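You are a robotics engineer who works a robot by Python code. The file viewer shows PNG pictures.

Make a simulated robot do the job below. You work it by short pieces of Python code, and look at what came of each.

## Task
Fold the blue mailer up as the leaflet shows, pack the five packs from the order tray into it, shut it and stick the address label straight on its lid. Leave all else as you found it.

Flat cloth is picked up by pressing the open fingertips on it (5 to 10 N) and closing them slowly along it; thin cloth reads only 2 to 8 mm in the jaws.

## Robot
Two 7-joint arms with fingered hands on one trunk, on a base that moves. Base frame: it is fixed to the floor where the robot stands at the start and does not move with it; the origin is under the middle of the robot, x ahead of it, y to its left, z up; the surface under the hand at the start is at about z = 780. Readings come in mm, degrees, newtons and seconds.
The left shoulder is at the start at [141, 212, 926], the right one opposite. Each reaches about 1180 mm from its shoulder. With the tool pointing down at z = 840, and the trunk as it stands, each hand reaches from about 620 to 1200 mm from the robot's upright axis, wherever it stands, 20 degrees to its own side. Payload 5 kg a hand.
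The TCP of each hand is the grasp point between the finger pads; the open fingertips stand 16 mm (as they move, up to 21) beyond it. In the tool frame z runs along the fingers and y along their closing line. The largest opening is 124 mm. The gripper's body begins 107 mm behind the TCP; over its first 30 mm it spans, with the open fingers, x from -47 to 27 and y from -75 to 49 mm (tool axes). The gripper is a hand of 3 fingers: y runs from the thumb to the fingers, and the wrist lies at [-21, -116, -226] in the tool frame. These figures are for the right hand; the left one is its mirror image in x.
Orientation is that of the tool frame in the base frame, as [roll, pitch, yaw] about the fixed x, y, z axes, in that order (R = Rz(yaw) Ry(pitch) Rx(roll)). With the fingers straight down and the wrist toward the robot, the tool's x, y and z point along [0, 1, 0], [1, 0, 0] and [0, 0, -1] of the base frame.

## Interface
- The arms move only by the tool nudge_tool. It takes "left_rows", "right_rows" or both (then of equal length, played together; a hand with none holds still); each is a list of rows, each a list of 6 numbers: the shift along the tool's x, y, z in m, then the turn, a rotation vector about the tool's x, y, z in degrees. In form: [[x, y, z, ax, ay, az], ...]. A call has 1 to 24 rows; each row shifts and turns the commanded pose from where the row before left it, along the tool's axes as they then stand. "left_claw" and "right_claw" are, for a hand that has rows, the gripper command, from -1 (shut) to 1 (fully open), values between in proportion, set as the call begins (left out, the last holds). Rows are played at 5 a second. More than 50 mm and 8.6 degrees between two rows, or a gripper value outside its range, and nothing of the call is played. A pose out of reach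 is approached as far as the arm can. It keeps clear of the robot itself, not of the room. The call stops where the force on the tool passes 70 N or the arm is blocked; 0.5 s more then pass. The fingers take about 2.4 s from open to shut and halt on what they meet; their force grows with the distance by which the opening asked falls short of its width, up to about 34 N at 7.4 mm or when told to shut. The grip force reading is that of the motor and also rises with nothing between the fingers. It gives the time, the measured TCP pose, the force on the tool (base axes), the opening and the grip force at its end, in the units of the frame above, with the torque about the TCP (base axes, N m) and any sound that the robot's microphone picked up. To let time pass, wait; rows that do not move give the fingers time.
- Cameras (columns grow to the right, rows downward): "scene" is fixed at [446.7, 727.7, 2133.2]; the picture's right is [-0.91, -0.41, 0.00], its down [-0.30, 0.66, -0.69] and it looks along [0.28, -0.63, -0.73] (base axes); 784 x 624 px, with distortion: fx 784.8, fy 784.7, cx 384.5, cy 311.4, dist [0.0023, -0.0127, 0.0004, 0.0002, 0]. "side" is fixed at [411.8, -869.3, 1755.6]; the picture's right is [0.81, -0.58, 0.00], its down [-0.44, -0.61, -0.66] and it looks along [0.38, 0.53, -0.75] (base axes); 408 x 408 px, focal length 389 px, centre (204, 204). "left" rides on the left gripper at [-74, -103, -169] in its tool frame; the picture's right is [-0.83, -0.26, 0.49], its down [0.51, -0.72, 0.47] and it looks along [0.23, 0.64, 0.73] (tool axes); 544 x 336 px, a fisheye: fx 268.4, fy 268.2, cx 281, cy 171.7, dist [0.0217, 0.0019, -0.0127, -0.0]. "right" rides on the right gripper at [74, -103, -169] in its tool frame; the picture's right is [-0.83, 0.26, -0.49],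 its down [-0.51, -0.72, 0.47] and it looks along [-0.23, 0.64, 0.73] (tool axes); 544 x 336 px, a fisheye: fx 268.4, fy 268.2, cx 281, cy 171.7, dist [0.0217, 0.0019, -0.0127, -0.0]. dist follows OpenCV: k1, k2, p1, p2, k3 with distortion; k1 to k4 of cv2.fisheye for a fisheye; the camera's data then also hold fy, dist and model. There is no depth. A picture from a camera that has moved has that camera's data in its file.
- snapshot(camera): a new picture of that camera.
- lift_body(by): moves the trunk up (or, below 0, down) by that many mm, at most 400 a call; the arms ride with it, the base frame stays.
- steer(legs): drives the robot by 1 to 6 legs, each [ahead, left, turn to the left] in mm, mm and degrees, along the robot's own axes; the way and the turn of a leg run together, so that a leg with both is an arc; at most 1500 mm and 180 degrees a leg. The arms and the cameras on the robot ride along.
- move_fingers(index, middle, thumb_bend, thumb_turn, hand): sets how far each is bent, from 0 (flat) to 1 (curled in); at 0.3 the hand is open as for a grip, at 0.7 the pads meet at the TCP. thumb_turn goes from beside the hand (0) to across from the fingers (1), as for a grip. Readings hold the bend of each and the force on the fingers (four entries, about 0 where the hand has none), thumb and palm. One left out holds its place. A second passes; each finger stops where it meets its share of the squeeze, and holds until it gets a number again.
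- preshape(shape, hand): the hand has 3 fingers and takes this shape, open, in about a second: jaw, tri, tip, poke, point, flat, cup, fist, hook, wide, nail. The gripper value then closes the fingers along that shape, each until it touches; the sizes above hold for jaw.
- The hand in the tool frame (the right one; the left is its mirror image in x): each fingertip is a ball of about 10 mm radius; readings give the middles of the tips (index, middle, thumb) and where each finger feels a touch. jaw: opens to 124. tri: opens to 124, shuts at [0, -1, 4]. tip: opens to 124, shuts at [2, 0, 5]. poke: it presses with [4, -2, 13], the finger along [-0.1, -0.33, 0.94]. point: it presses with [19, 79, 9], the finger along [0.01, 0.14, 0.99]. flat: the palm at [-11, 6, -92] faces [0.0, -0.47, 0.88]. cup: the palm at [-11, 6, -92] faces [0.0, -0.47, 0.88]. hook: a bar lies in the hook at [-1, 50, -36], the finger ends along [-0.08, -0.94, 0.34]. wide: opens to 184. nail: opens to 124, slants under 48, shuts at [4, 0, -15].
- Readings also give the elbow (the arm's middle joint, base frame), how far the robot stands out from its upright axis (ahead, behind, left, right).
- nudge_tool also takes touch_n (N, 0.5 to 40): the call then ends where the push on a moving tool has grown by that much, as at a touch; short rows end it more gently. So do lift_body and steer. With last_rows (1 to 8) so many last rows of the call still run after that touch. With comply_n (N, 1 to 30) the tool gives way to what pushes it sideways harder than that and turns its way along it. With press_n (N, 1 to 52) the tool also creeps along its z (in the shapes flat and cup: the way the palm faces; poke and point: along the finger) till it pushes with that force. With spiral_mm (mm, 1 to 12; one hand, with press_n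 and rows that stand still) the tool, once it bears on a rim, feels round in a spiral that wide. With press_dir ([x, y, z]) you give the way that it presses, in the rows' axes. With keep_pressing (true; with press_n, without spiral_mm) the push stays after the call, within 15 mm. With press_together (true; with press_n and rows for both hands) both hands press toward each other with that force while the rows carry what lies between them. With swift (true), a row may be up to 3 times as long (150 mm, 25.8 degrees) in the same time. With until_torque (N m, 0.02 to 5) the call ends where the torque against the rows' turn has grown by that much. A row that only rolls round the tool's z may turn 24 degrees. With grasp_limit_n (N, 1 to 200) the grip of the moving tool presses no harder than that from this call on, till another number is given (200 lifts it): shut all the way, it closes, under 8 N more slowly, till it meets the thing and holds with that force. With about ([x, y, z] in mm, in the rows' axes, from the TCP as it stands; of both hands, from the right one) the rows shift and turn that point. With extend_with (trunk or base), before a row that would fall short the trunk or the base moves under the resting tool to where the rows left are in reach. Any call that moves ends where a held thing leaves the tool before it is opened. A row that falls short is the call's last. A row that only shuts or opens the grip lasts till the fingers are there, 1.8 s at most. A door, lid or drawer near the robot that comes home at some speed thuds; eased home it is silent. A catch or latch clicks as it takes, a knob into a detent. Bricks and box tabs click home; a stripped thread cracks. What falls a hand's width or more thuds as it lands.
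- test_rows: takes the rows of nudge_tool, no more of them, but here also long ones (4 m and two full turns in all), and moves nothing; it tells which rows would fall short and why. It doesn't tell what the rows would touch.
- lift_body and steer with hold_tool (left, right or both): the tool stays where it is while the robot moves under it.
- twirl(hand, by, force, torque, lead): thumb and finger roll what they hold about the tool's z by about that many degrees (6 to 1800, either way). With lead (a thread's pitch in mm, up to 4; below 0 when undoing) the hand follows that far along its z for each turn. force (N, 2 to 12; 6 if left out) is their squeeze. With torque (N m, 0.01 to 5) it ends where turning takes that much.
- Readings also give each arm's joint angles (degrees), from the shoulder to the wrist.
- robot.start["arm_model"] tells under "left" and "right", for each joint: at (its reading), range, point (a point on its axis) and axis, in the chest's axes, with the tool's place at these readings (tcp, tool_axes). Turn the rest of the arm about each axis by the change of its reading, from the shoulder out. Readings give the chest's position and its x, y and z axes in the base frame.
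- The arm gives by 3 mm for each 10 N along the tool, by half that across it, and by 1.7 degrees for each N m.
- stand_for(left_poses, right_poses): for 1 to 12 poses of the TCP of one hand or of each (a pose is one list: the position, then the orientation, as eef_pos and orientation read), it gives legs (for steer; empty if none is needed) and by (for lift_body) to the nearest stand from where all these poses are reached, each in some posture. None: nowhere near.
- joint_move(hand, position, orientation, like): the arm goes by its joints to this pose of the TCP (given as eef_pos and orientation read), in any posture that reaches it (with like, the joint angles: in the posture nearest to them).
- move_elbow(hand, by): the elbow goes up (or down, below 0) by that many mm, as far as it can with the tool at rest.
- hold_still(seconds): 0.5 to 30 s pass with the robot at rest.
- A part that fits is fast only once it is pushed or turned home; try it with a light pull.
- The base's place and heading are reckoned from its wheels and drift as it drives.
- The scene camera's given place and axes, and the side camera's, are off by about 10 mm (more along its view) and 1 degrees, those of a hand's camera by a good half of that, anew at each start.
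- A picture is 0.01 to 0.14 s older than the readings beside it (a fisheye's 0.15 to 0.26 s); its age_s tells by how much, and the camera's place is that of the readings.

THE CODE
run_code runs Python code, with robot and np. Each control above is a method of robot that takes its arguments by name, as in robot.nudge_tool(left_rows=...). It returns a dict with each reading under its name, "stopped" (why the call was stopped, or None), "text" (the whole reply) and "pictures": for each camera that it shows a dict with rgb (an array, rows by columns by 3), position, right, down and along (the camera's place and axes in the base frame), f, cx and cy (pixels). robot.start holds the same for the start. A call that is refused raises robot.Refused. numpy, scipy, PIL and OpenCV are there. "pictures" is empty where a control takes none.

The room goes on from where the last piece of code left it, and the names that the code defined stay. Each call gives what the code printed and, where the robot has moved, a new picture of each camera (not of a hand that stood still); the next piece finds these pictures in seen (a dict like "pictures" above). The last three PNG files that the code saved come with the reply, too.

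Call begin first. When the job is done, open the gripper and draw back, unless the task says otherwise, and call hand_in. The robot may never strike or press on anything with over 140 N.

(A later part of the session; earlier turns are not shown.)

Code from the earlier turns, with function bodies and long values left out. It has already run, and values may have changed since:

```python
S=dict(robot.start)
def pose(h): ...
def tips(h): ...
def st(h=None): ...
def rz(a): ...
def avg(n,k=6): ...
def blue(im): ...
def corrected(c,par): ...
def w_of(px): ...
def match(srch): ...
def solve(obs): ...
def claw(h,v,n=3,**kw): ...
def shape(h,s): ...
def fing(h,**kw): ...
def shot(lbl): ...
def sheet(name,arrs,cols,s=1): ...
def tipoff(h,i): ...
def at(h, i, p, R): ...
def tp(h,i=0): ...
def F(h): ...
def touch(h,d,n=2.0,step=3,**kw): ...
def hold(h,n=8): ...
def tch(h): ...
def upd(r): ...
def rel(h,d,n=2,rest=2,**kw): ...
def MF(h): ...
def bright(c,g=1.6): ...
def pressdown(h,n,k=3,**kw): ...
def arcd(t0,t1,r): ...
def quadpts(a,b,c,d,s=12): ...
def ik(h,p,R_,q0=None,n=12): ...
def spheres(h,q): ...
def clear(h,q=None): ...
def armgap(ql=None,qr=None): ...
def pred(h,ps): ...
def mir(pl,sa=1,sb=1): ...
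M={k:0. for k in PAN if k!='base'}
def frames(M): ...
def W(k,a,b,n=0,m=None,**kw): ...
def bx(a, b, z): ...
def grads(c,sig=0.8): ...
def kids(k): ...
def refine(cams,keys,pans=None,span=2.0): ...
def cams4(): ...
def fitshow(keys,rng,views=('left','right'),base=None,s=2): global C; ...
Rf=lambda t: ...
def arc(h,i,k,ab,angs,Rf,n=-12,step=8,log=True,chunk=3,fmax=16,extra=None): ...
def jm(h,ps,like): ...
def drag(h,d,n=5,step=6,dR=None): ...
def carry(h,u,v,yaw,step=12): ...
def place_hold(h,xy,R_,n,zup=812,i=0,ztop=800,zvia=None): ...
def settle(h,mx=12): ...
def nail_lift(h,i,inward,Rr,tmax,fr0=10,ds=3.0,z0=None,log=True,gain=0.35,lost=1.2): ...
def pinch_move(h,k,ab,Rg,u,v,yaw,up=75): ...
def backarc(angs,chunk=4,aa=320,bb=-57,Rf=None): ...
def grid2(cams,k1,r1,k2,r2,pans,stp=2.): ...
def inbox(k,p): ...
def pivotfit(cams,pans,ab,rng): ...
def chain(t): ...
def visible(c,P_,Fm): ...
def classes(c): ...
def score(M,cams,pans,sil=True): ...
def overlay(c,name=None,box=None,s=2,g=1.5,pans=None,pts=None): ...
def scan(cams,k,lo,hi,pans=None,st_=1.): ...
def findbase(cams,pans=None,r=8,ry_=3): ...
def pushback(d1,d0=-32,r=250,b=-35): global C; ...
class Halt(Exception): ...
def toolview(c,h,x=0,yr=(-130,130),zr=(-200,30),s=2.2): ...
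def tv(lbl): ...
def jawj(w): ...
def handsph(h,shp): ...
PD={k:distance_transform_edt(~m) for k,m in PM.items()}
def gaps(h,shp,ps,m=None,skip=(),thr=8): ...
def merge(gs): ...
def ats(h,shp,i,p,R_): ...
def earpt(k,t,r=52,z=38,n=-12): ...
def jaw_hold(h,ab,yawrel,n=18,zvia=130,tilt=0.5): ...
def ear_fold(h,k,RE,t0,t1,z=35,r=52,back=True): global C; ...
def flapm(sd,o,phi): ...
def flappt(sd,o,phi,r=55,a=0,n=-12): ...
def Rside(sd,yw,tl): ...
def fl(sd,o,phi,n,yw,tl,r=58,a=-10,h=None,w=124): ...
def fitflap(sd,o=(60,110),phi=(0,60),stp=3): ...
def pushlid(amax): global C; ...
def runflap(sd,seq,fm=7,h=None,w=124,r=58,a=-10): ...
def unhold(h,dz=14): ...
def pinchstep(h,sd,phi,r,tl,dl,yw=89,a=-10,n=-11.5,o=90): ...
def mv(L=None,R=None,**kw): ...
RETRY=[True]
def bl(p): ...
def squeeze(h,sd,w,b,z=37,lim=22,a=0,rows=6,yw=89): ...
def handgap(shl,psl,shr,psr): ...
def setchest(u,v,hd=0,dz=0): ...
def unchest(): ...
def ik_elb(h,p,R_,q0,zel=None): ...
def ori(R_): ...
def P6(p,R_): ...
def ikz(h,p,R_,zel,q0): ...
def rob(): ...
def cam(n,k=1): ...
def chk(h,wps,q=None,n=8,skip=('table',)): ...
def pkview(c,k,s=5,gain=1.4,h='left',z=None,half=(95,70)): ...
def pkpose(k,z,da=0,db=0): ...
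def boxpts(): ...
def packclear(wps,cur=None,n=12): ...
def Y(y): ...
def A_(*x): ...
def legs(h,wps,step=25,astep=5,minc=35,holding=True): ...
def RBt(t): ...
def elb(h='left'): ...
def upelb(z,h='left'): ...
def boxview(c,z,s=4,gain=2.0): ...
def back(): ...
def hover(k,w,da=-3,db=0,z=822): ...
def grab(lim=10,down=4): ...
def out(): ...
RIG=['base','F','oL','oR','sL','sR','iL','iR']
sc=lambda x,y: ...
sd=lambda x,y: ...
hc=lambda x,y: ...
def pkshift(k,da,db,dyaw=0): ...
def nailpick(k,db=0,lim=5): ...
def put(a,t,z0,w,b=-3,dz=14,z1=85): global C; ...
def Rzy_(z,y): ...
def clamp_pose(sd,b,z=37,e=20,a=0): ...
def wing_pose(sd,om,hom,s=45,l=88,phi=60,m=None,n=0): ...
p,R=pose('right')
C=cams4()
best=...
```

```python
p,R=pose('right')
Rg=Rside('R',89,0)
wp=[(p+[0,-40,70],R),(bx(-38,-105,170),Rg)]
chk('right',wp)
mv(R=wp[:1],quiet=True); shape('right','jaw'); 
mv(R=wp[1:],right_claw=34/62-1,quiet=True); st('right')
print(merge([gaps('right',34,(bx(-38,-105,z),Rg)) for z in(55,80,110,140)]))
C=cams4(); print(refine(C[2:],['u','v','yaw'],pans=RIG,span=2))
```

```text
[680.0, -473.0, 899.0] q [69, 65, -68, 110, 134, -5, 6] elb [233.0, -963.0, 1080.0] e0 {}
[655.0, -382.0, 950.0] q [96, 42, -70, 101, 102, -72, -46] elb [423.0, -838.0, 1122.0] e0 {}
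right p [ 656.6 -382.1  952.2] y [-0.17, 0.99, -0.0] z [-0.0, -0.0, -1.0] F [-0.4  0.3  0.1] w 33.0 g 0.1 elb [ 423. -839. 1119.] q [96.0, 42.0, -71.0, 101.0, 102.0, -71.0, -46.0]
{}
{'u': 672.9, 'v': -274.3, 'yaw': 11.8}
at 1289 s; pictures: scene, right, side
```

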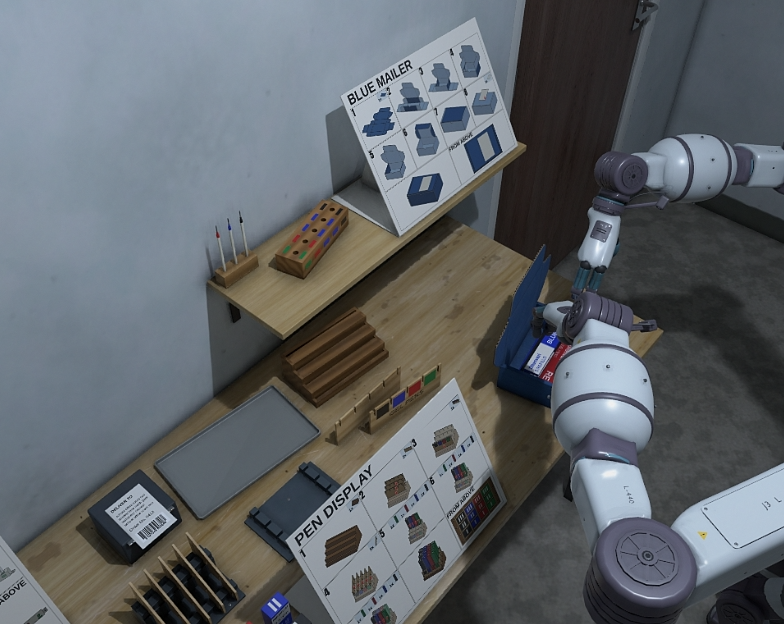

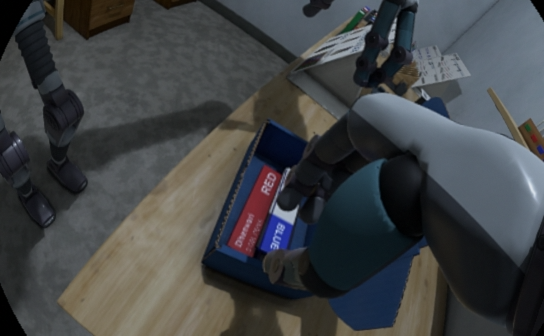

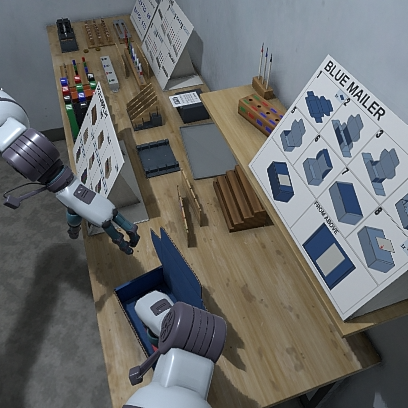

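```python
RETRY[0]=False
def wall_pinch(h,sd,a=-38,z=55,lim=25):
    sb=1 if sd=='L' else -1; k='L' if h=='left' else 'R'; Rg=Rside(sd,90,0)
    mv(**{k:[(bx(a,sb*105,110),Rg),(bx(a,sb*105,z),Rg)]},step=15,quiet=True)
    claw(h,-1,6,grasp_limit_n=lim); clampinfo(h)
def clampinfo(h): print(S[h+'_width'],S[h+'_finger forces'],F(h),[None if t is None else bl(t) for t in (tch(h) or [])],[bl(t) for t in tips(h)])
wall_pinch('right','R')
carry('right',675,-345,-16,step=10); st('right')
C=cams4(); print(refine(C[2:],['u','v','yaw'],pans=RIG,span=5),refine(C[2:],['u','v','yaw'],pans=RIG,span=2),refine(C[2:],['Bk','lid','tuck','wL','wR']))
clampinfo('right')
overlay(C[2],'a.png'); overlay(C[3],'b.png');
```

```text
5.3 [16.3, 8.2, 0.0, 0.0, 24.2, 0.0] [ 1.1 -0.3  0.1] [array([ -49.2, -101.2,   47.7]), array([ -24.1, -101.9,   49.2]), array([ -39.2, -109.8,   51.7])] [array([-49.4, -94. ,  48. ]), array([-23.7, -94.6,  49.9]), array([ -39.6, -118.9,   51. ])]
right p [ 609.2 -435.5  834.2] y [0.27, 0.96, 0.01] z [0.01, 0.0, -1.0] F [0.1 0.2 0.5] w 4.5 g 24.9 elb [ 334. -912. 1090.] q [85.0, 54.0, -75.0, 114.0, 81.0, -52.0, -21.0]
{'u': 671.3, 'v': -340.2, 'yaw': -12.6} {'u': 671.3, 'v': -340.3, 'yaw': -12.6} {'Bk': 87.3, 'lid': 2.5, 'tuck': 6.1, 'wL': 2.1, 'wR': 2.9}
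4.5 [13.9, 9.9, 0.0, 0.0, 24.0, 0.0] [0.1 0.2 0.5] [array([ -49.8, -101.2,   49.2]), array([ -24.1, -102.3,   49. ]), array([ -41.1, -111.6,   51.4])] [array([-49.4, -96.2,  49. ]), array([-24.4, -95.3,  49.5]), array([ -40.9, -118.8,   51.1])]
at 1296 s; pictures: scene, right, side, a.png, b.png
```

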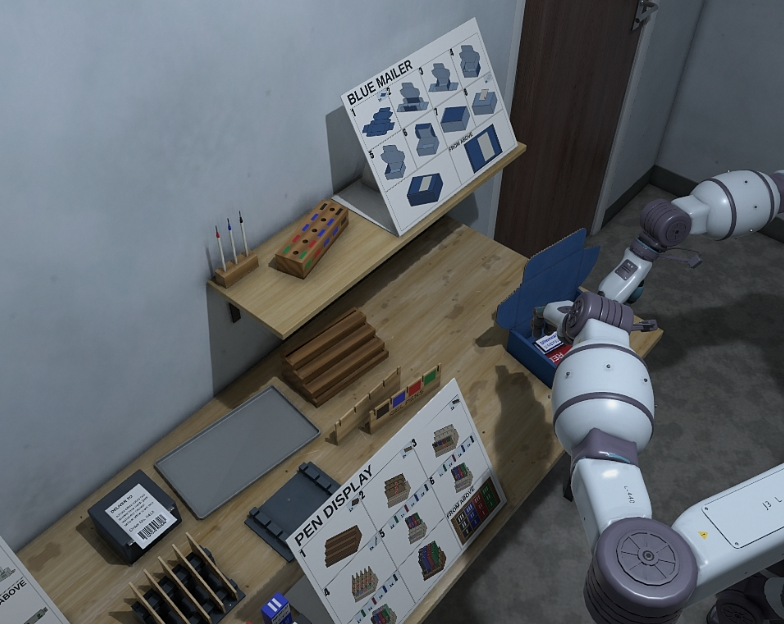

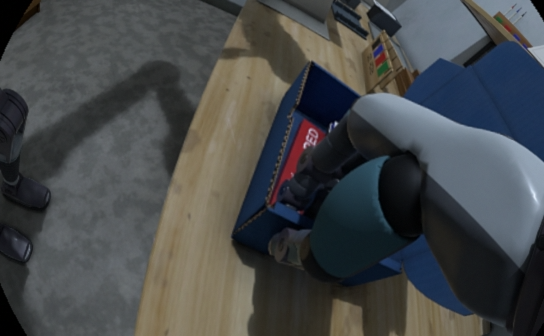

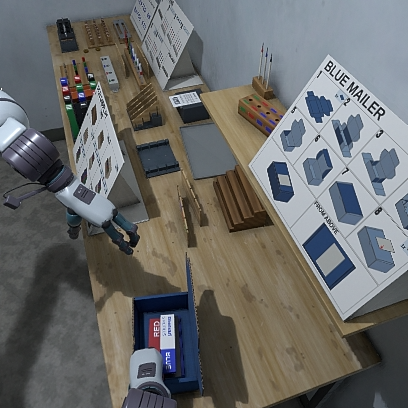

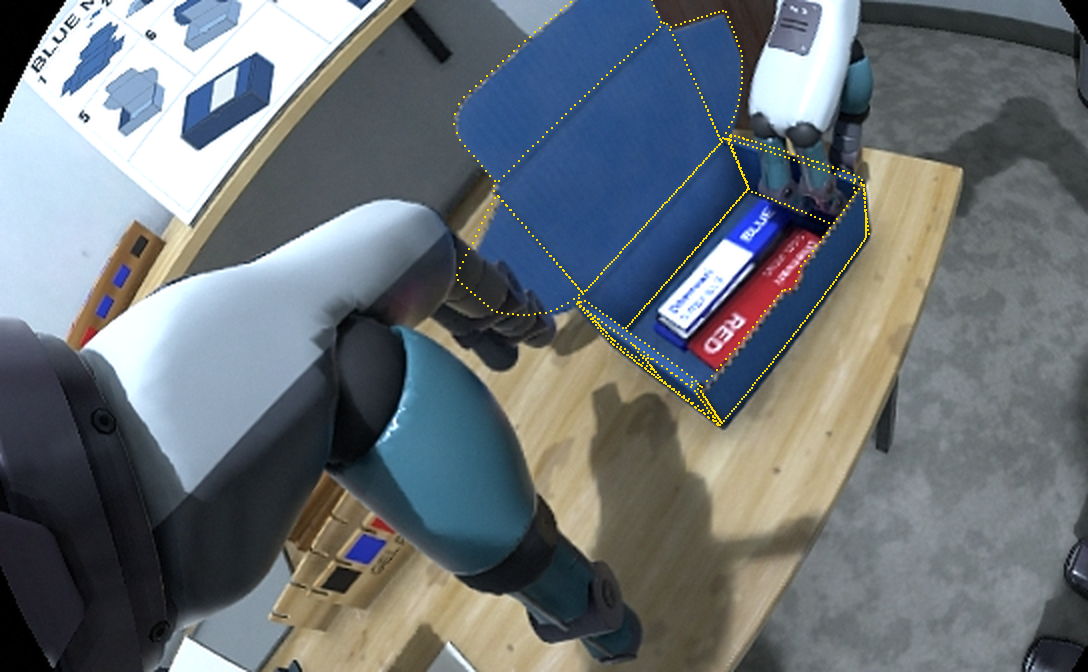

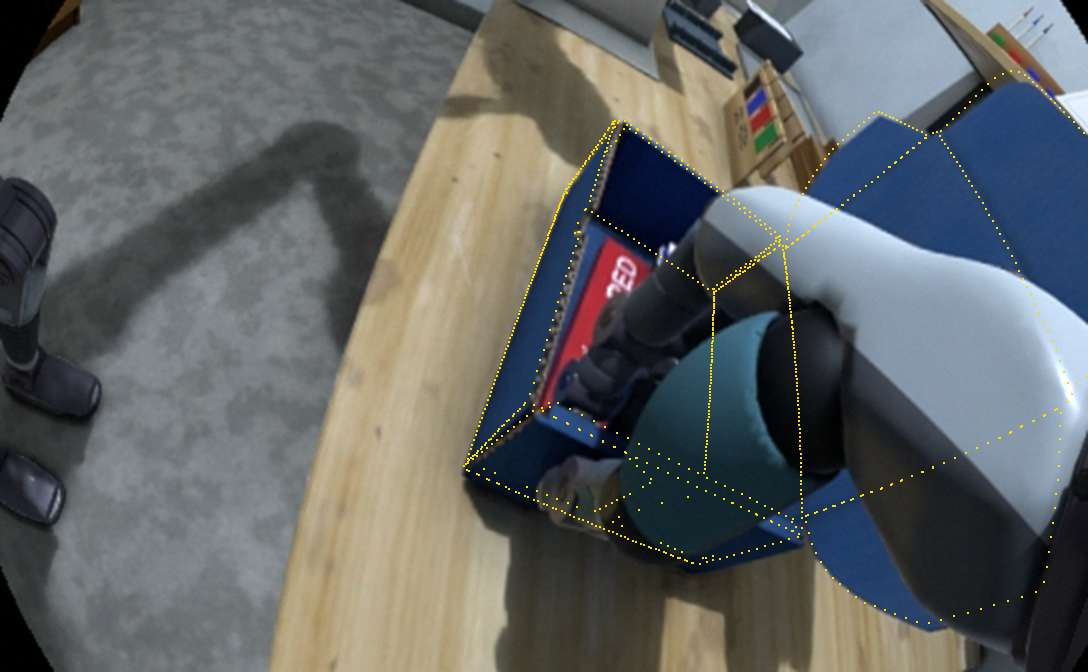

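```python
hold('right',12); clampinfo('right')
def wing_pose(sd,om,hom,s=38,l=92,phi=5,lean=0,m=None,n=0):
    sb=1 if sd=='L' else -1; k='w'+sd; m=m or M
    p=W(k,139.5+l,sb*(97.5+s),n,m=m,**{k:om}); Rw=frames({**m,k:hom})[k][0]
    lh,sh,mh=Rw[:,0],sb*Rw[:,1],-Rw[:,2]; f=np.radians(phi); le=np.radians(lean)
    z=-lh*np.cos(f)-sh*np.sin(f); z=z*np.cos(le)-mh*np.sin(le)
    return (p,Rzy_(z,mh))
WP=[(0,0,0),(12,24,0),(28,44,0),(45,58,2),(65,70,4),(90,84,7),(110,95,9),(126,103,10)]
q=chk('left',[wing_pose('L',0,0,l=190),wing_pose('L',0,0,l=130)]+[wing_pose('L',o,h_,lean=le) for o,h_,le in WP],n=4)
print(armgap(ql=q))
for o,h_,le in WP: print(o,{k:v for k,v in gaps('left',3,wing_pose('L',o,h_,lean=le),m={**M,'wL':o}).items() if k[1]!='wL'})
print(merge([gaps('left',36,wing_pose('L',0,0,l=l)) for l in(92,120,150,190)]))
```

```text
4.1 [15.6, 10.2, 0.1, 0.0, 26.4, 0.0] [-0.8 -0.2 12.5] [array([ -48.1, -102. ,   47.9]), array([ -23.6, -101.7,   49.4]), array([ -41.4, -112.4,   49.3])] [array([-49.3, -95.7,  47.5]), array([-23.8, -94. ,  48.1]), array([ -40.9, -118.3,   49.7])]
[773.0, -224.0, 1041.0] q [120, 46, -92, 106, 66, -62, 55] elb [414.0, 202.0, 1264.0] e0 {}
[772.0, -224.0, 981.0] q [116, 46, -94, 106, 61, -59, 57] elb [415.0, 202.0, 1237.0] e0 {}
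[772.0, -224.0, 943.0] q [113, 46, -95, 105, 58, -57, 58] elb [415.0, 200.0, 1220.0] e0 {}
[764.0, -223.0, 943.0] q [113, 43, -95, 109, 49, -74, 86] elb [432.0, 180.0, 1215.0] e0 {}
[754.0, -224.0, 943.0] q [112, 39, -94, 109, 48, -89, 105] elb [453.0, 152.0, 1210.0] e0 {}
[744.0, -229.0, 944.0] q [111, 35, -92, 107, 51, -98, 117] elb [467.0, 130.0, 1204.0] e0 {}
[734.0, -238.0, 944.0] q [110, 33, -90, 105, 55, -105, 128] elb [478.0, 109.0, 1195.0] e0 {}
[727.0, -253.0, 944.0] q [108, 30, -87, 102, 60, -111, 140] elb [488.0, 86.0, 1181.0] e0 {}
[726.0, -266.0, 944.0] q [107, 27, -84, 99, 63, -115, 150] elb [496.0, 66.0, 1170.0] e0 {}
[729.0, -276.0, 944.0] q [108, 25, -86, 96, 68, -115, 158] elb [503.0, 51.0, 1177.0] e1 {}
(133, 'fore', 'fore')
0 {}
12 {}
28 {}
45 {('cam', 'tuck'): -5}
65 {('cam', 'tuck'): -12}
90 {('cam', 'tuck'): -5}
110 {('t0', 'tuck'): 8, ('palm', 'tuck'): 4, ('wrist', 'tuck'): -6, ('cam', 'tuck'): -4}
126 {('t0', 'tuck'): 1, ('t1', 'tuck'): 7, ('palm', 'tuck'): -5, ('wrist', 'tuck'): -22, ('cam', 'tuck'): -2}
{}
at 1298 s; pictures: scene, side
```

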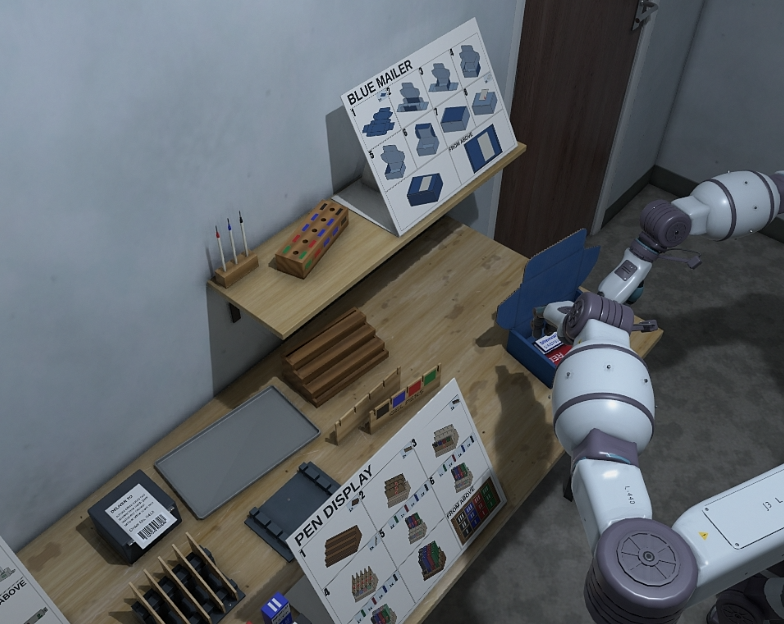

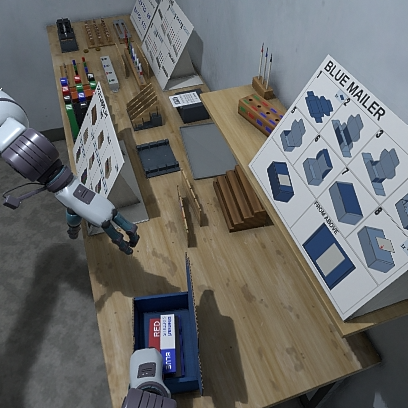

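```python
nm,P_,r=handsph('left',3)
for n_,p_,r_ in zip(nm,P_,r):
    if n_ in('cam','wrist','palm'): print(n_,p_.round(),r_)
for ph in(18,28):
    WP=[(0,0,0),(12,24,0),(28,44,0),(45,58,2),(65,68,4),(90,80,7),(110,90,9),(126,98,10)]
    q=chk('left',[wing_pose('L',0,0,l=190,phi=ph)]+[wing_pose('L',o,h_,lean=le,phi=ph,l=94) for o,h_,le in WP],n=4)
    for o,h_,le in WP: print(o,{k:v for k,v in gaps('left',3,wing_pose('L',o,h_,lean=le,phi=ph,l=94),m={**M,'wL':o}).items() if k[1]!='wL'})
```

```text
palm [  20.   30. -102.] 15.0
palm [  20.   15. -108.] 16.666666666666668
palm [  21.    0. -115.] 18.333333333333332
palm [  22.  -15. -121.] 20.0
palm [  22.  -30. -127.] 21.666666666666664
palm [  22.  -45. -134.] 23.333333333333332
palm [  23.  -60. -140.] 25.0
palm [  -8.   30. -102.] 15.0
palm [  -8.   15. -108.] 16.666666666666668
palm [  -7.    0. -115.] 18.333333333333332
palm [  -6.  -15. -121.] 20.0
palm [  -6.  -30. -127.] 21.666666666666664
palm [  -6.  -45. -134.] 23.333333333333332
palm [  -5.  -60. -140.] 25.0
wrist [  21.  -75. -165.] 38.0
wrist [  21.  -89. -185.] 43.666666666666664
wrist [  21. -102. -206.] 49.33333333333333
wrist [  21. -116. -226.] 55.0
cam [ -20.  -85. -165.] 10.0
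cam [ -38.  -91. -166.] 13.333333333333332
cam [ -56.  -97. -168.] 16.666666666666664
cam [ -74. -103. -169.] 20.0
[773.0, -224.0, 1041.0] q [118, 50, -90, 105, 75, -52, 53] elb [392.0, 225.0, 1248.0] e0 {}
[772.0, -224.0, 945.0] q [111, 50, -93, 104, 67, -46, 55] elb [393.0, 222.0, 1208.0] e0 {}
[764.0, -223.0, 945.0] q [109, 48, -92, 111, 48, -62, 90] elb [399.0, 215.0, 1199.0] e0 {}
[754.0, -224.0, 945.0] q [108, 45, -91, 114, 42, -80, 112] elb [420.0, 191.0, 1190.0] e0 {}
[744.0, -229.0, 946.0] q [108, 41, -90, 114, 43, -91, 124] elb [438.0, 168.0, 1184.0] e0 {}
[734.0, -238.0, 946.0] q [107, 38, -89, 113, 45, -98, 133] elb [451.0, 148.0, 1177.0] e0 {}
[727.0, -253.0, 946.0] q [106, 34, -86, 111, 49, -105, 144] elb [466.0, 122.0, 1166.0] e0 {}
[726.0, -266.0, 946.0] q [104, 31, -85, 108, 51, -110, 152] elb [478.0, 97.0, 1156.0] e0 {}
[729.0, -276.0, 946.0] q [104, 28, -83, 105, 53, -113, 159] elb [487.0, 76.0, 1148.0] e0 {}
0 {}
12 {}
28 {}
45 {}
65 {}
90 {('cam', 'tuck'): 1}
110 {('cam', 'tuck'): -11}
126 {('cam', 'tuck'): -8}
[773.0, -224.0, 1041.0] q [115, 53, -89, 103, 83, -45, 49] elb [377.0, 239.0, 1235.0] e0 {}
[772.0, -224.0, 945.0] q [109, 52, -92, 102, 77, -38, 50] elb [379.0, 234.0, 1197.0] e0 {'penleaf': (71, 'fore')}
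[764.0, -223.0, 945.0] q [106, 52, -90, 112, 46, -52, 94] elb [374.0, 236.0, 1183.0] e0 {'penleaf': (81, 'fore')}
[754.0, -224.0, 945.0] q [104, 49, -88, 117, 35, -72, 117] elb [392.0, 216.0, 1168.0] e0 {}
[744.0, -229.0, 946.0] q [103, 45, -87, 118, 35, -85, 130] elb [412.0, 193.0, 1159.0] e0 {}
[734.0, -238.0, 946.0] q [102, 42, -86, 118, 36, -93, 138] elb [429.0, 171.0, 1151.0] e0 {}
[727.0, -253.0, 946.0] q [101, 37, -84, 116, 38, -102, 148] elb [448.0, 141.0, 1139.0] e0 {}
[726.0, -266.0, 946.0] q [100, 33, -83, 114, 40, -109, 156] elb [463.0, 112.0, 1128.0] e0 {}
[729.0, -276.0, 946.0] q [99, 29, -81, 111, 41, -113, 162] elb [474.0, 86.0, 1119.0] e0 {}
0 {}
12 {}
28 {}
45 {}
65 {}
90 {}
110 {}
126 {('cam', 'tuck'): 5}
at 1298 s; pictures: none, as the robot has not moved
```

```python
def gaps(h,shp,ps,m=None,skip=(),thr=8):
    nm,P_,r=handsph(h,shp); P_=P_@ps[1].T+ps[0]; Fm=frames(m or M); res={}
    for k,(Rm,t) in Fm.items():
        q=(P_-t)@Rm; xx=np.round(q[:,:2]+350); x=np.clip(xx,0,699).astype(int); d=np.hypot(PD[k][x[:,0],x[:,1]]+np.linalg.norm(xx-x,axis=1)*0.9,q[:,2])-r-1.5
        for i in np.where(d<thr)[0]:
            if (nm[i],k) not in skip: res[(nm[i],k)]=min(res.get((nm[i],k),99),round(float(d[i])))
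    on=(P_[:,0]>517-r)&(P_[:,1]>-550-r); d=P_[:,2]-780-r
    for i in np.where(on&(d<thr))[0]: res[(nm[i],'table')]=min(res.get((nm[i],'table'),99),round(float(d[i])))
    return res
PH=12
WP=[(0,0,0),(12,24,0),(28,44,0),(45,58,2),(65,70,4),(90,83,6),(110,93,8),(126,101,8)]
for o,h_,le in WP: print(o,{k:v for k,v in gaps('left',3,wing_pose('L',o,h_,lean=le,phi=PH),m={**M,'wL':o}).items() if k[1]!='wL'})
p,R=pose('left')
mv(L=[(p+[40,-20,60],R),wing_pose('L',0,0,l=185,phi=PH)],left_claw=36/62-1,quiet=True); claw('left',36/62-1,4); st('left')
mv(L=[wing_pose('L',0,0,l=135,phi=PH)],step=15,quiet=True)
C=cams4(); print(refine(C[2:],['u','v','yaw'],pans=RIG,span=2),refine(C[2:],['Bk','lid','tuck','wL','wR']))
overlay(C[2],'a.png',pts=np.array([W('wL',139.5+88,97.5+s_) for s_ in(29,38,54)]));
```

```text
0 {}
12 {}
28 {}
45 {}
65 {}
90 {}
110 {}
126 {}
left p [ 774.  -224.2 1037.2] y [0.98, -0.22, -0.0] z [-0.05, -0.2, -0.98] F [ 0.4  1.2 -0.5] w 36.6 g 0.1 elb [ 402.  213. 1253.] q [119.0, 48.0, -91.0, 105.0, 71.0, -57.0, 54.0]
{'u': 670.4, 'v': -343.0, 'yaw': -12.9} {'Bk': 87.5, 'lid': 2.4, 'tuck': 5.7, 'wL': 2.6, 'wR': 3.5}
at 1303 s; pictures: scene, left, side, a.png
```

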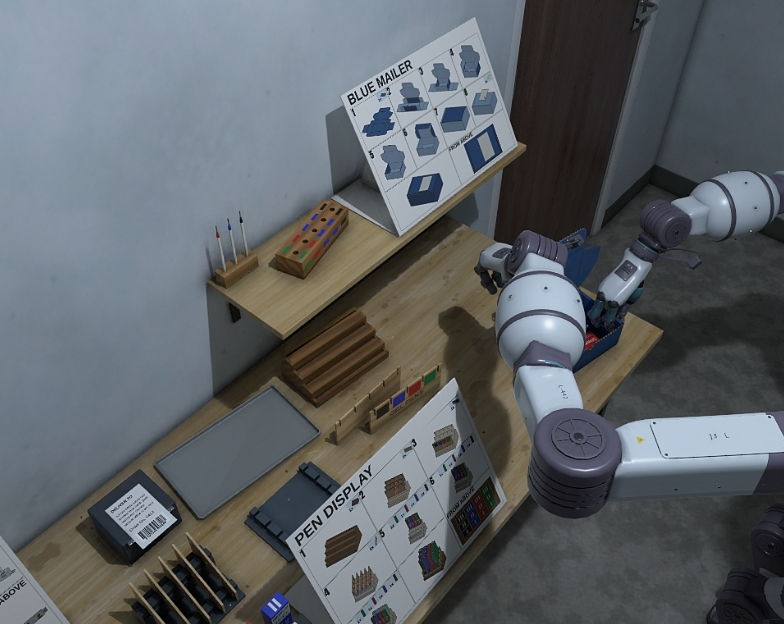

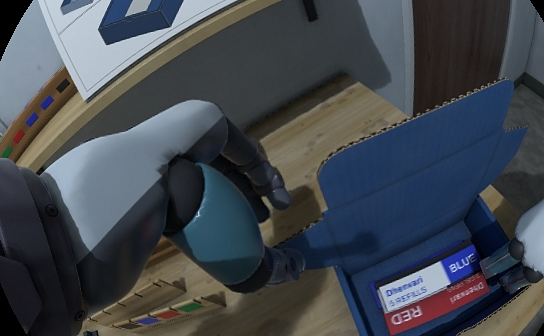

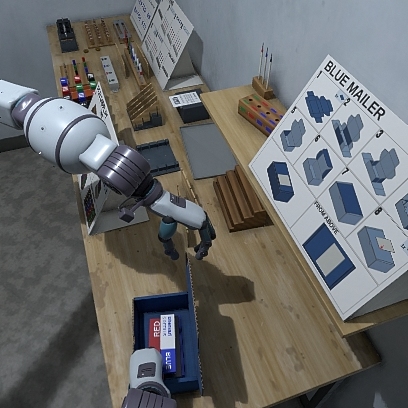

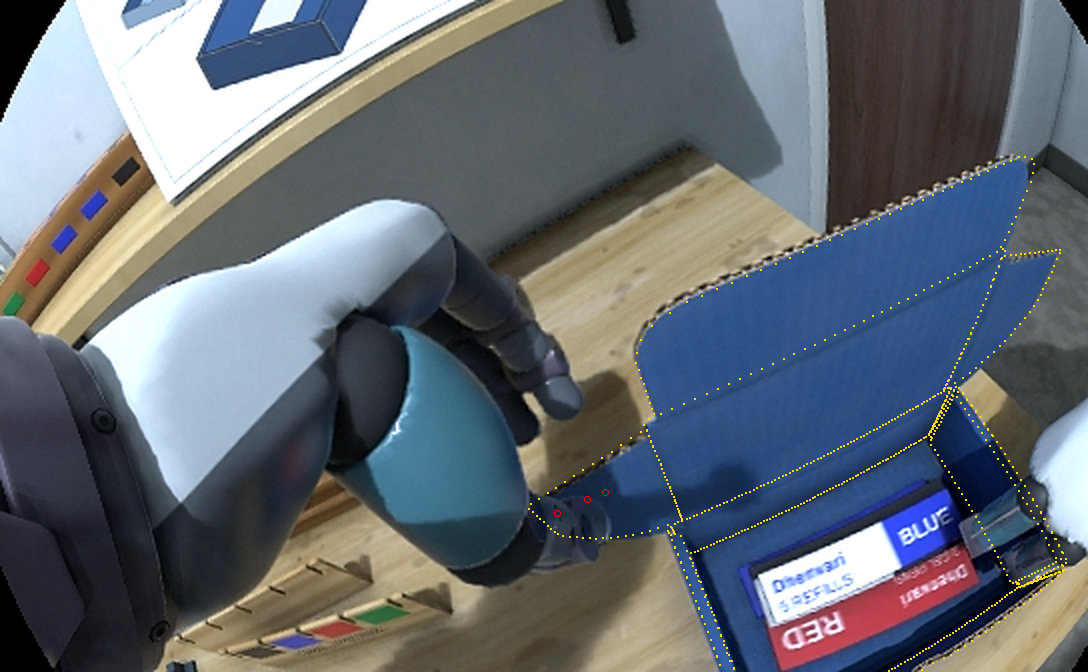

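```python
def winfo(h,sd):
    sb=1 if sd=='L' else -1
    Rl,tl=frames(M)['lid']; f=lambda p:np.round((np.array(p)-tl)@Rl-[139.5,sb*97.5,0],1).tolist()
    print('  w',S[h+'_width'],S[h+'_finger forces'],'F',F(h),'other',F('left' if h=='right' else 'right'),'tips(l,b,n)',[f(t) for t in tips(h)],'tch',[None if t is None else f(t) for t in (tch(h) or [])])
mv(L=[wing_pose('L',0,0,l=92,phi=PH)],step=10,quiet=True)
claw('left',-1,6,grasp_limit_n=18); winfo('left','L')
for o,h_,le in WP[1:4]:
    mv(L=[wing_pose('L',o,h_,lean=le,phi=PH)],step=4,astep=3,quiet=True); winfo('left','L')
C=cams4(); Mw=dict(M); M['wL']=45; print(refine(C[2:],['u','v','yaw'],pans=RIG,span=2),refine(C[2:],['lid','tuck','wL']))
overlay(C[2],'a.png'); overlay(C[3],'b.png'); Mnow=dict(M); M.update(Mw)
```

```text
w 0.1 [11.8, 4.7, 0.1, 0.0, 15.9, 0.0] F [-0.6 -0.8 -0.4] other [-1.9 -0.2 11.4] tips(l,b,n) [[86.5, 27.7, -6.6], [82.4, 51.9, -7.1], [87.0, 36.6, 11.7]] tch [[87.4, 27.9, 1.1], [82.6, 52.8, 1.1], [86.9, 36.9, 4.6]]
  w 0.1 [8.8, 8.2, 0.0, 0.0, 16.5, 0.0] F [ 0.6  0.5 -1.1] other [-1.9  0.2 11.3] tips(l,b,n) [[90.5, 29.8, 1.4], [85.8, 51.9, 7.5], [90.3, 32.8, 21.4]] tch [[91.2, 28.2, 8.1], [86.0, 51.0, 15.6], [90.7, 33.4, 13.2]]
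  w 0.1 [8.0, 9.2, 0.1, 0.0, 17.4, 0.1] F [-0.6  0.7 -0.6] other [-0.7  1.  10.6] tips(l,b,n) [[89.2, 28.4, 8.3], [84.2, 48.6, 20.7], [86.6, 24.2, 27.2]] tch [[89.5, 24.1, 14.2], [84.0, 44.0, 26.3], [87.9, 27.6, 19.4]]
  w 0.1 [9.9, 8.7, 0.1, 0.1, 17.7, 0.0] F [0.4 1.4 0.1] other [ 0.2  1.2 11.8] tips(l,b,n) [[88.5, 24.3, 17.7], [83.9, 40.8, 36.8], [88.2, 15.4, 33.9]] tch [[88.2, 19.2, 21.9], [83.3, 35.6, 40.6], [89.4, 21.7, 29.1]]
{'u': 673.6, 'v': -343.1, 'yaw': -12.6} {'lid': 3.6, 'tuck': 1.5, 'wL': 54.1}
at 1313 s; pictures: scene, left, side, a.png, b.png
```

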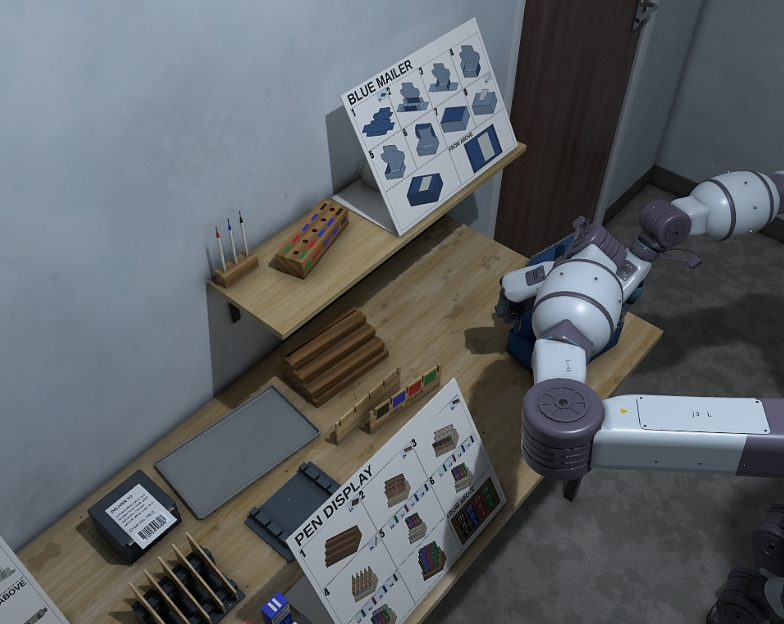

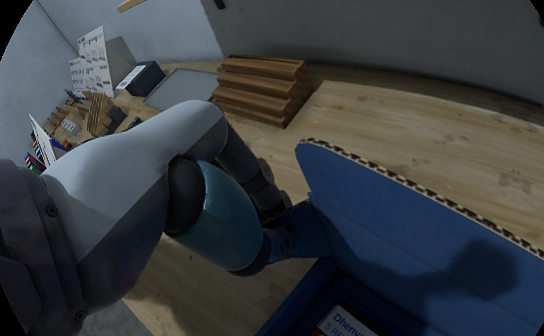

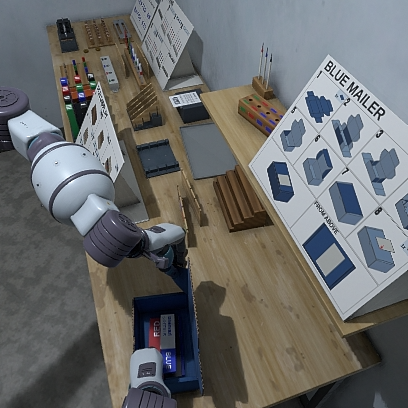

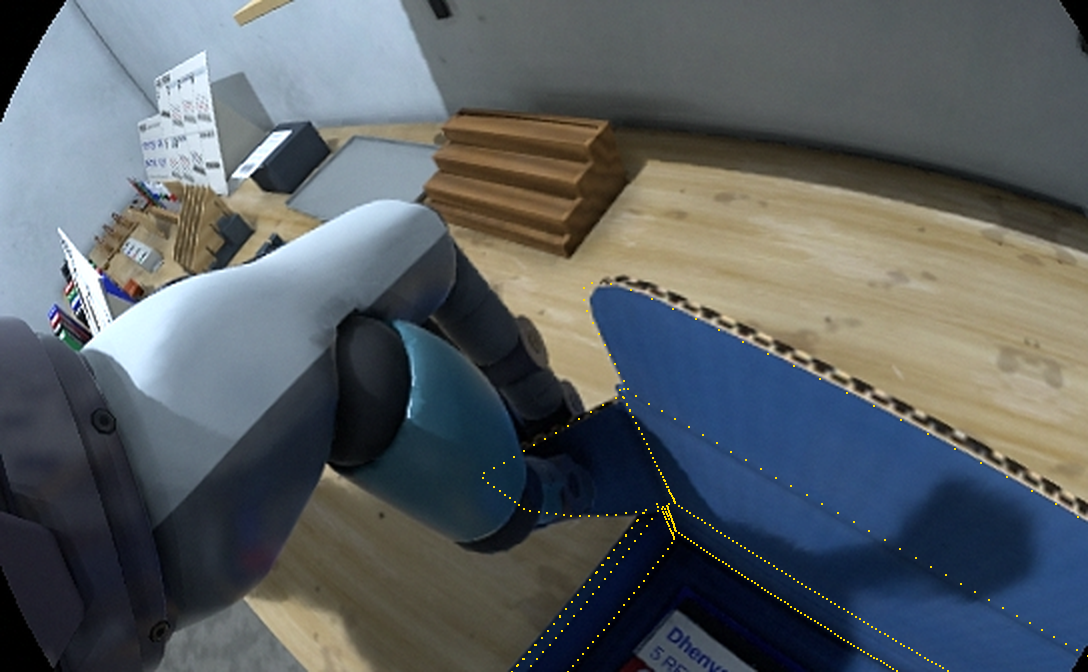

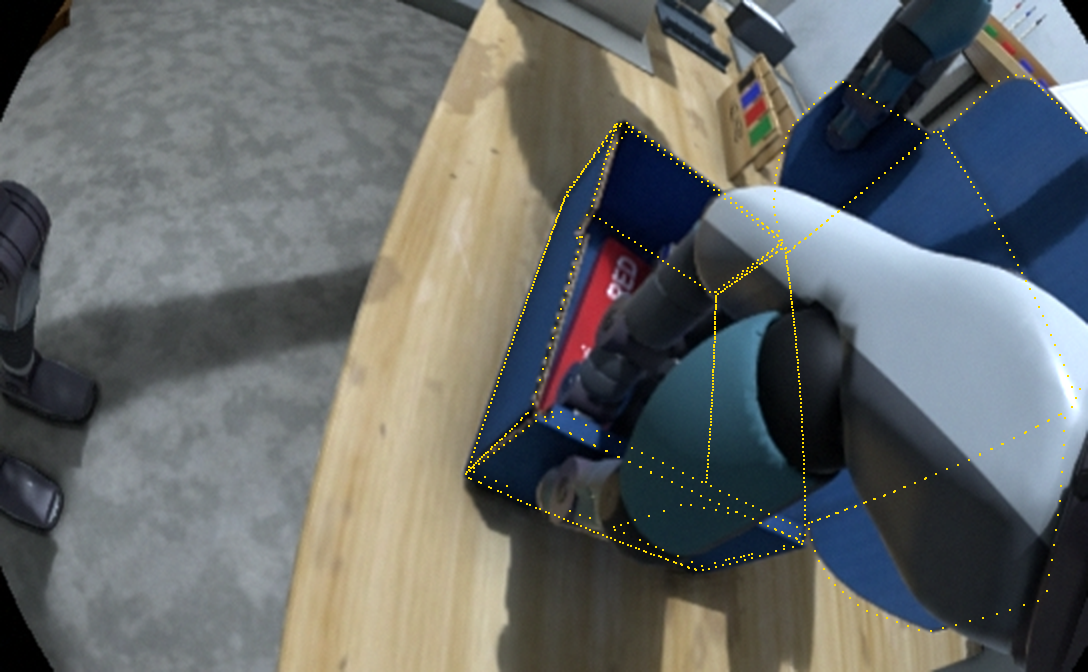

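```python
for o,h_,le in WP[4:]:
    mv(L=[wing_pose('L',o,h_,lean=le,phi=PH)],step=4,astep=3,quiet=True); winfo('left','L')
st('left')
C=cams4(); M['wL']=122; print(refine(C[2:],['u','v','yaw'],pans=RIG,span=2),refine(C[2:],['lid','tuck','wL']))
overlay(C[2],'a.png'); overlay(C[3],'b.png'); Mnow=dict(M); M.update(Mw)
```

```text
w 0.1 [13.2, 6.7, 0.1, 0.0, 16.6, 0.1] F [1.2 2.5 1.3] other [ 0.4 -1.6 10.4] tips(l,b,n) [[89.6, 16.2, 22.5], [85.7, 27.2, 45.2], [90.3, 3.5, 38.2]] tch [[89.4, 10.2, 25.9], [85.0, 20.1, 48.8], [90.5, 10.2, 34.7]]
  w 0.1 [15.6, 4.5, 0.1, 0.1, 16.1, 0.0] F [2.3 3.6 1.3] other [-0.8 -3.8 11.6] tips(l,b,n) [[88.3, 4.4, 28.3], [83.7, 8.2, 52.8], [89.1, -11.4, 38.3]] tch [[87.1, -2.7, 29.3], [84.2, 0.8, 53.6], [90.0, -3.8, 38.4]]
  w 0.1 [16.7, 4.0, 0.1, 0.0, 16.1, 0.1] F [2.4 4.5 1.3] other [-2.8 -4.6 11.6] tips(l,b,n) [[89.2, -7.8, 24.3], [86.6, -10.0, 47.1], [90.7, -26.0, 31.1]] tch [[87.8, -14.5, 22.3], [86.2, -18.6, 46.1], [91.7, -18.1, 33.2]]
  w 0.1 [17.4, 3.7, 0.1, 0.0, 16.1, 0.0] F [3.3 5.  2.2] other [-2.4 -5.7 12.8] tips(l,b,n) [[86.8, -14.3, 24.8], [84.3, -19.7, 47.1], [88.4, -33.3, 28.9]] tch [[86.8, -20.7, 22.9], [83.6, -27.3, 44.3], [89.3, -25.1, 31.5]]
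left p [ 726.3 -277.1  942.2] y [0.06, 0.99, -0.14] z [0.2, -0.15, -0.97] F [3.3 5.  2.2] w 0.1 g 17.7 elb [ 507.   56. 1222.] q [115.0, 26.0, -96.0, 100.0, 68.0, -108.0, 164.0]
{'u': 682.1, 'v': -343.1, 'yaw': -16.2} {'lid': 14.9, 'tuck': -2.3, 'wL': 121.1}
at 1318 s; pictures: scene, left, side, a.png, b.png
```

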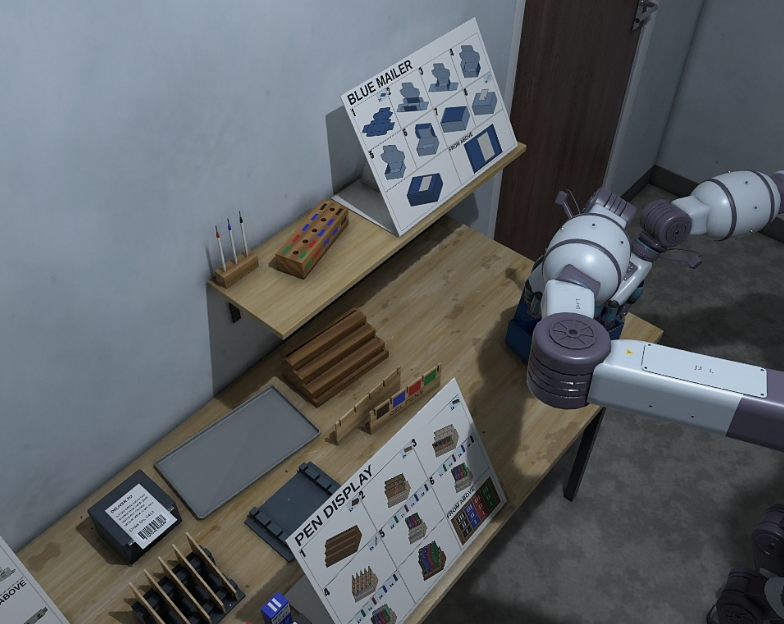

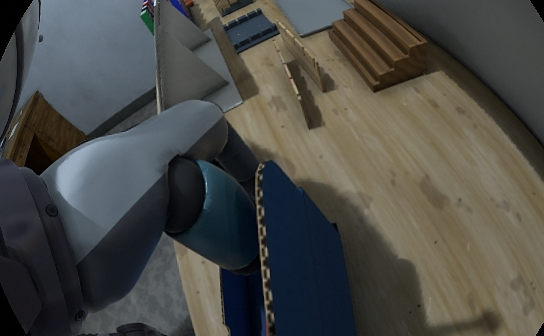

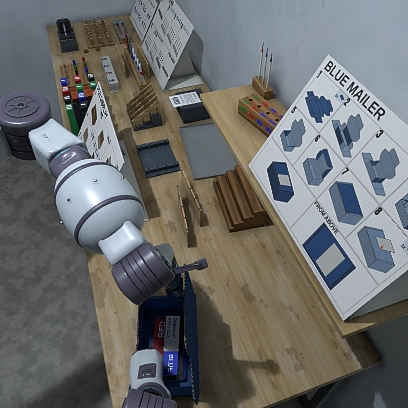

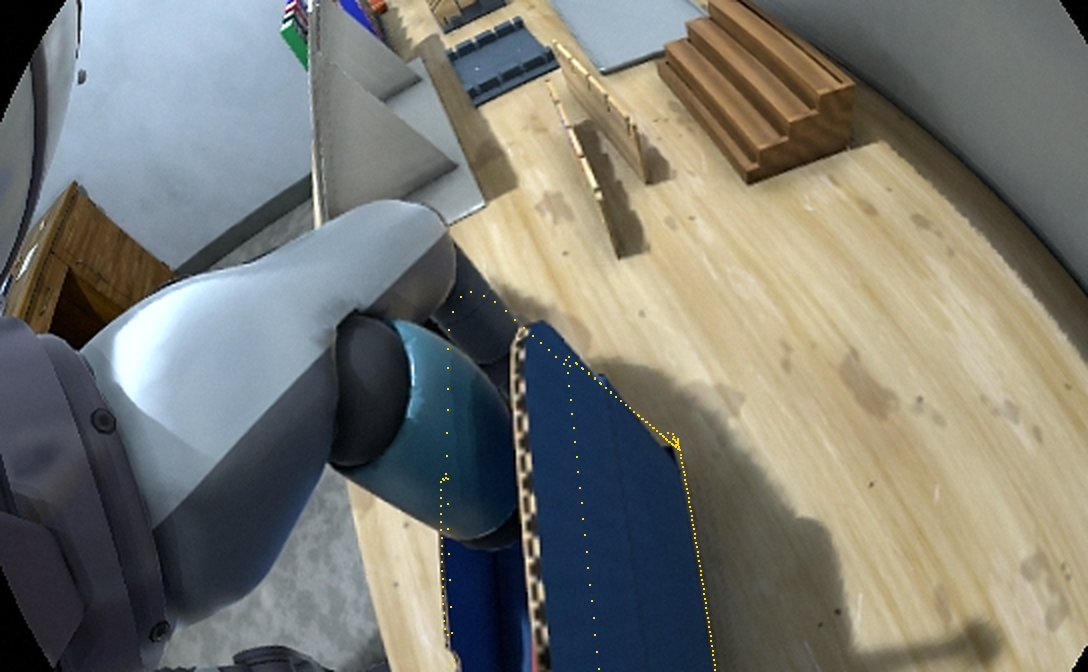

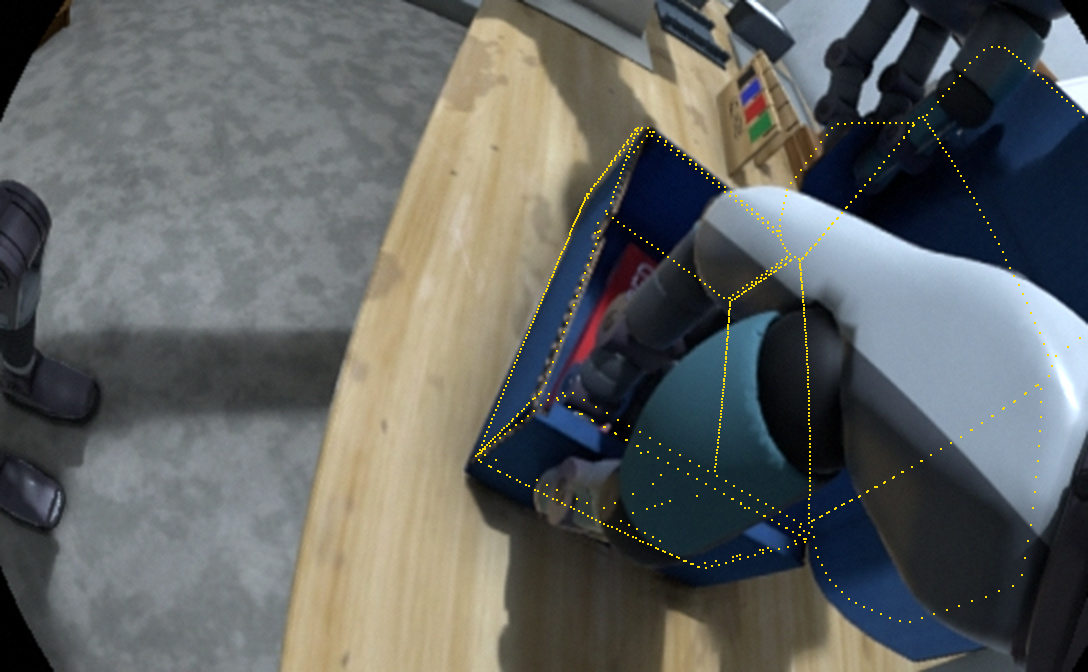

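```python
mv(L=[wing_pose('L',100,90,lean=6,phi=PH),wing_pose('L',80,78,lean=3,phi=PH)],step=5,astep=4,quiet=True); winfo('left','L')
claw('left',30/62-1,4,grasp_limit_n=200); winfo('left','L')
mv(L=[wing_pose('L',78,76,l=150,lean=0,phi=PH),(wing_pose('L',60,40,l=175,s=70,phi=PH)[0],Y(M['yaw']+10))],step=15,quiet=True)
pV=(bx(-70,150,215),Y(M['yaw']-25)); mv(L=[pV],quiet=True)
C=cams4(); M['wL']=75; print(refine(C[2:],['u','v','yaw'],pans=RIG,span=2),refine(C[2:],['Bk','lid','tuck','wL'],span=4))
overlay(C[2],'a.png'); overlay(C[3],'b.png');
```

```text
w 0.1 [11.7, 6.2, 0.0, 0.0, 17.2, 0.0] F [ 1.2 -0.1 -0.6] other [-2.4 -1.  11.2] tips(l,b,n) [[88.3, 7.7, 27.4], [84.5, 12.1, 50.5], [88.7, -8.3, 40.1]] tch [[87.1, 1.1, 28.8], [83.8, 5.0, 51.7], [88.9, -0.4, 37.5]]
  w 30.3 [0.0, 0.0, 0.1, 0.1, 0.0, 0.0] F [-1.5 -0.9 -0.5] other [-1.7 -0.1 11.1] tips(l,b,n) [[88.1, 27.3, 22.5], [83.0, 32.2, 46.3], [89.9, -20.5, 43.4]] tch []
{'u': 672.5, 'v': -345.7, 'yaw': -14.2} {'Bk': 87.9, 'lid': 3.3, 'tuck': 8.5, 'wL': 74.0}
at 1329 s; pictures: scene, left, side, a.png, b.png
```

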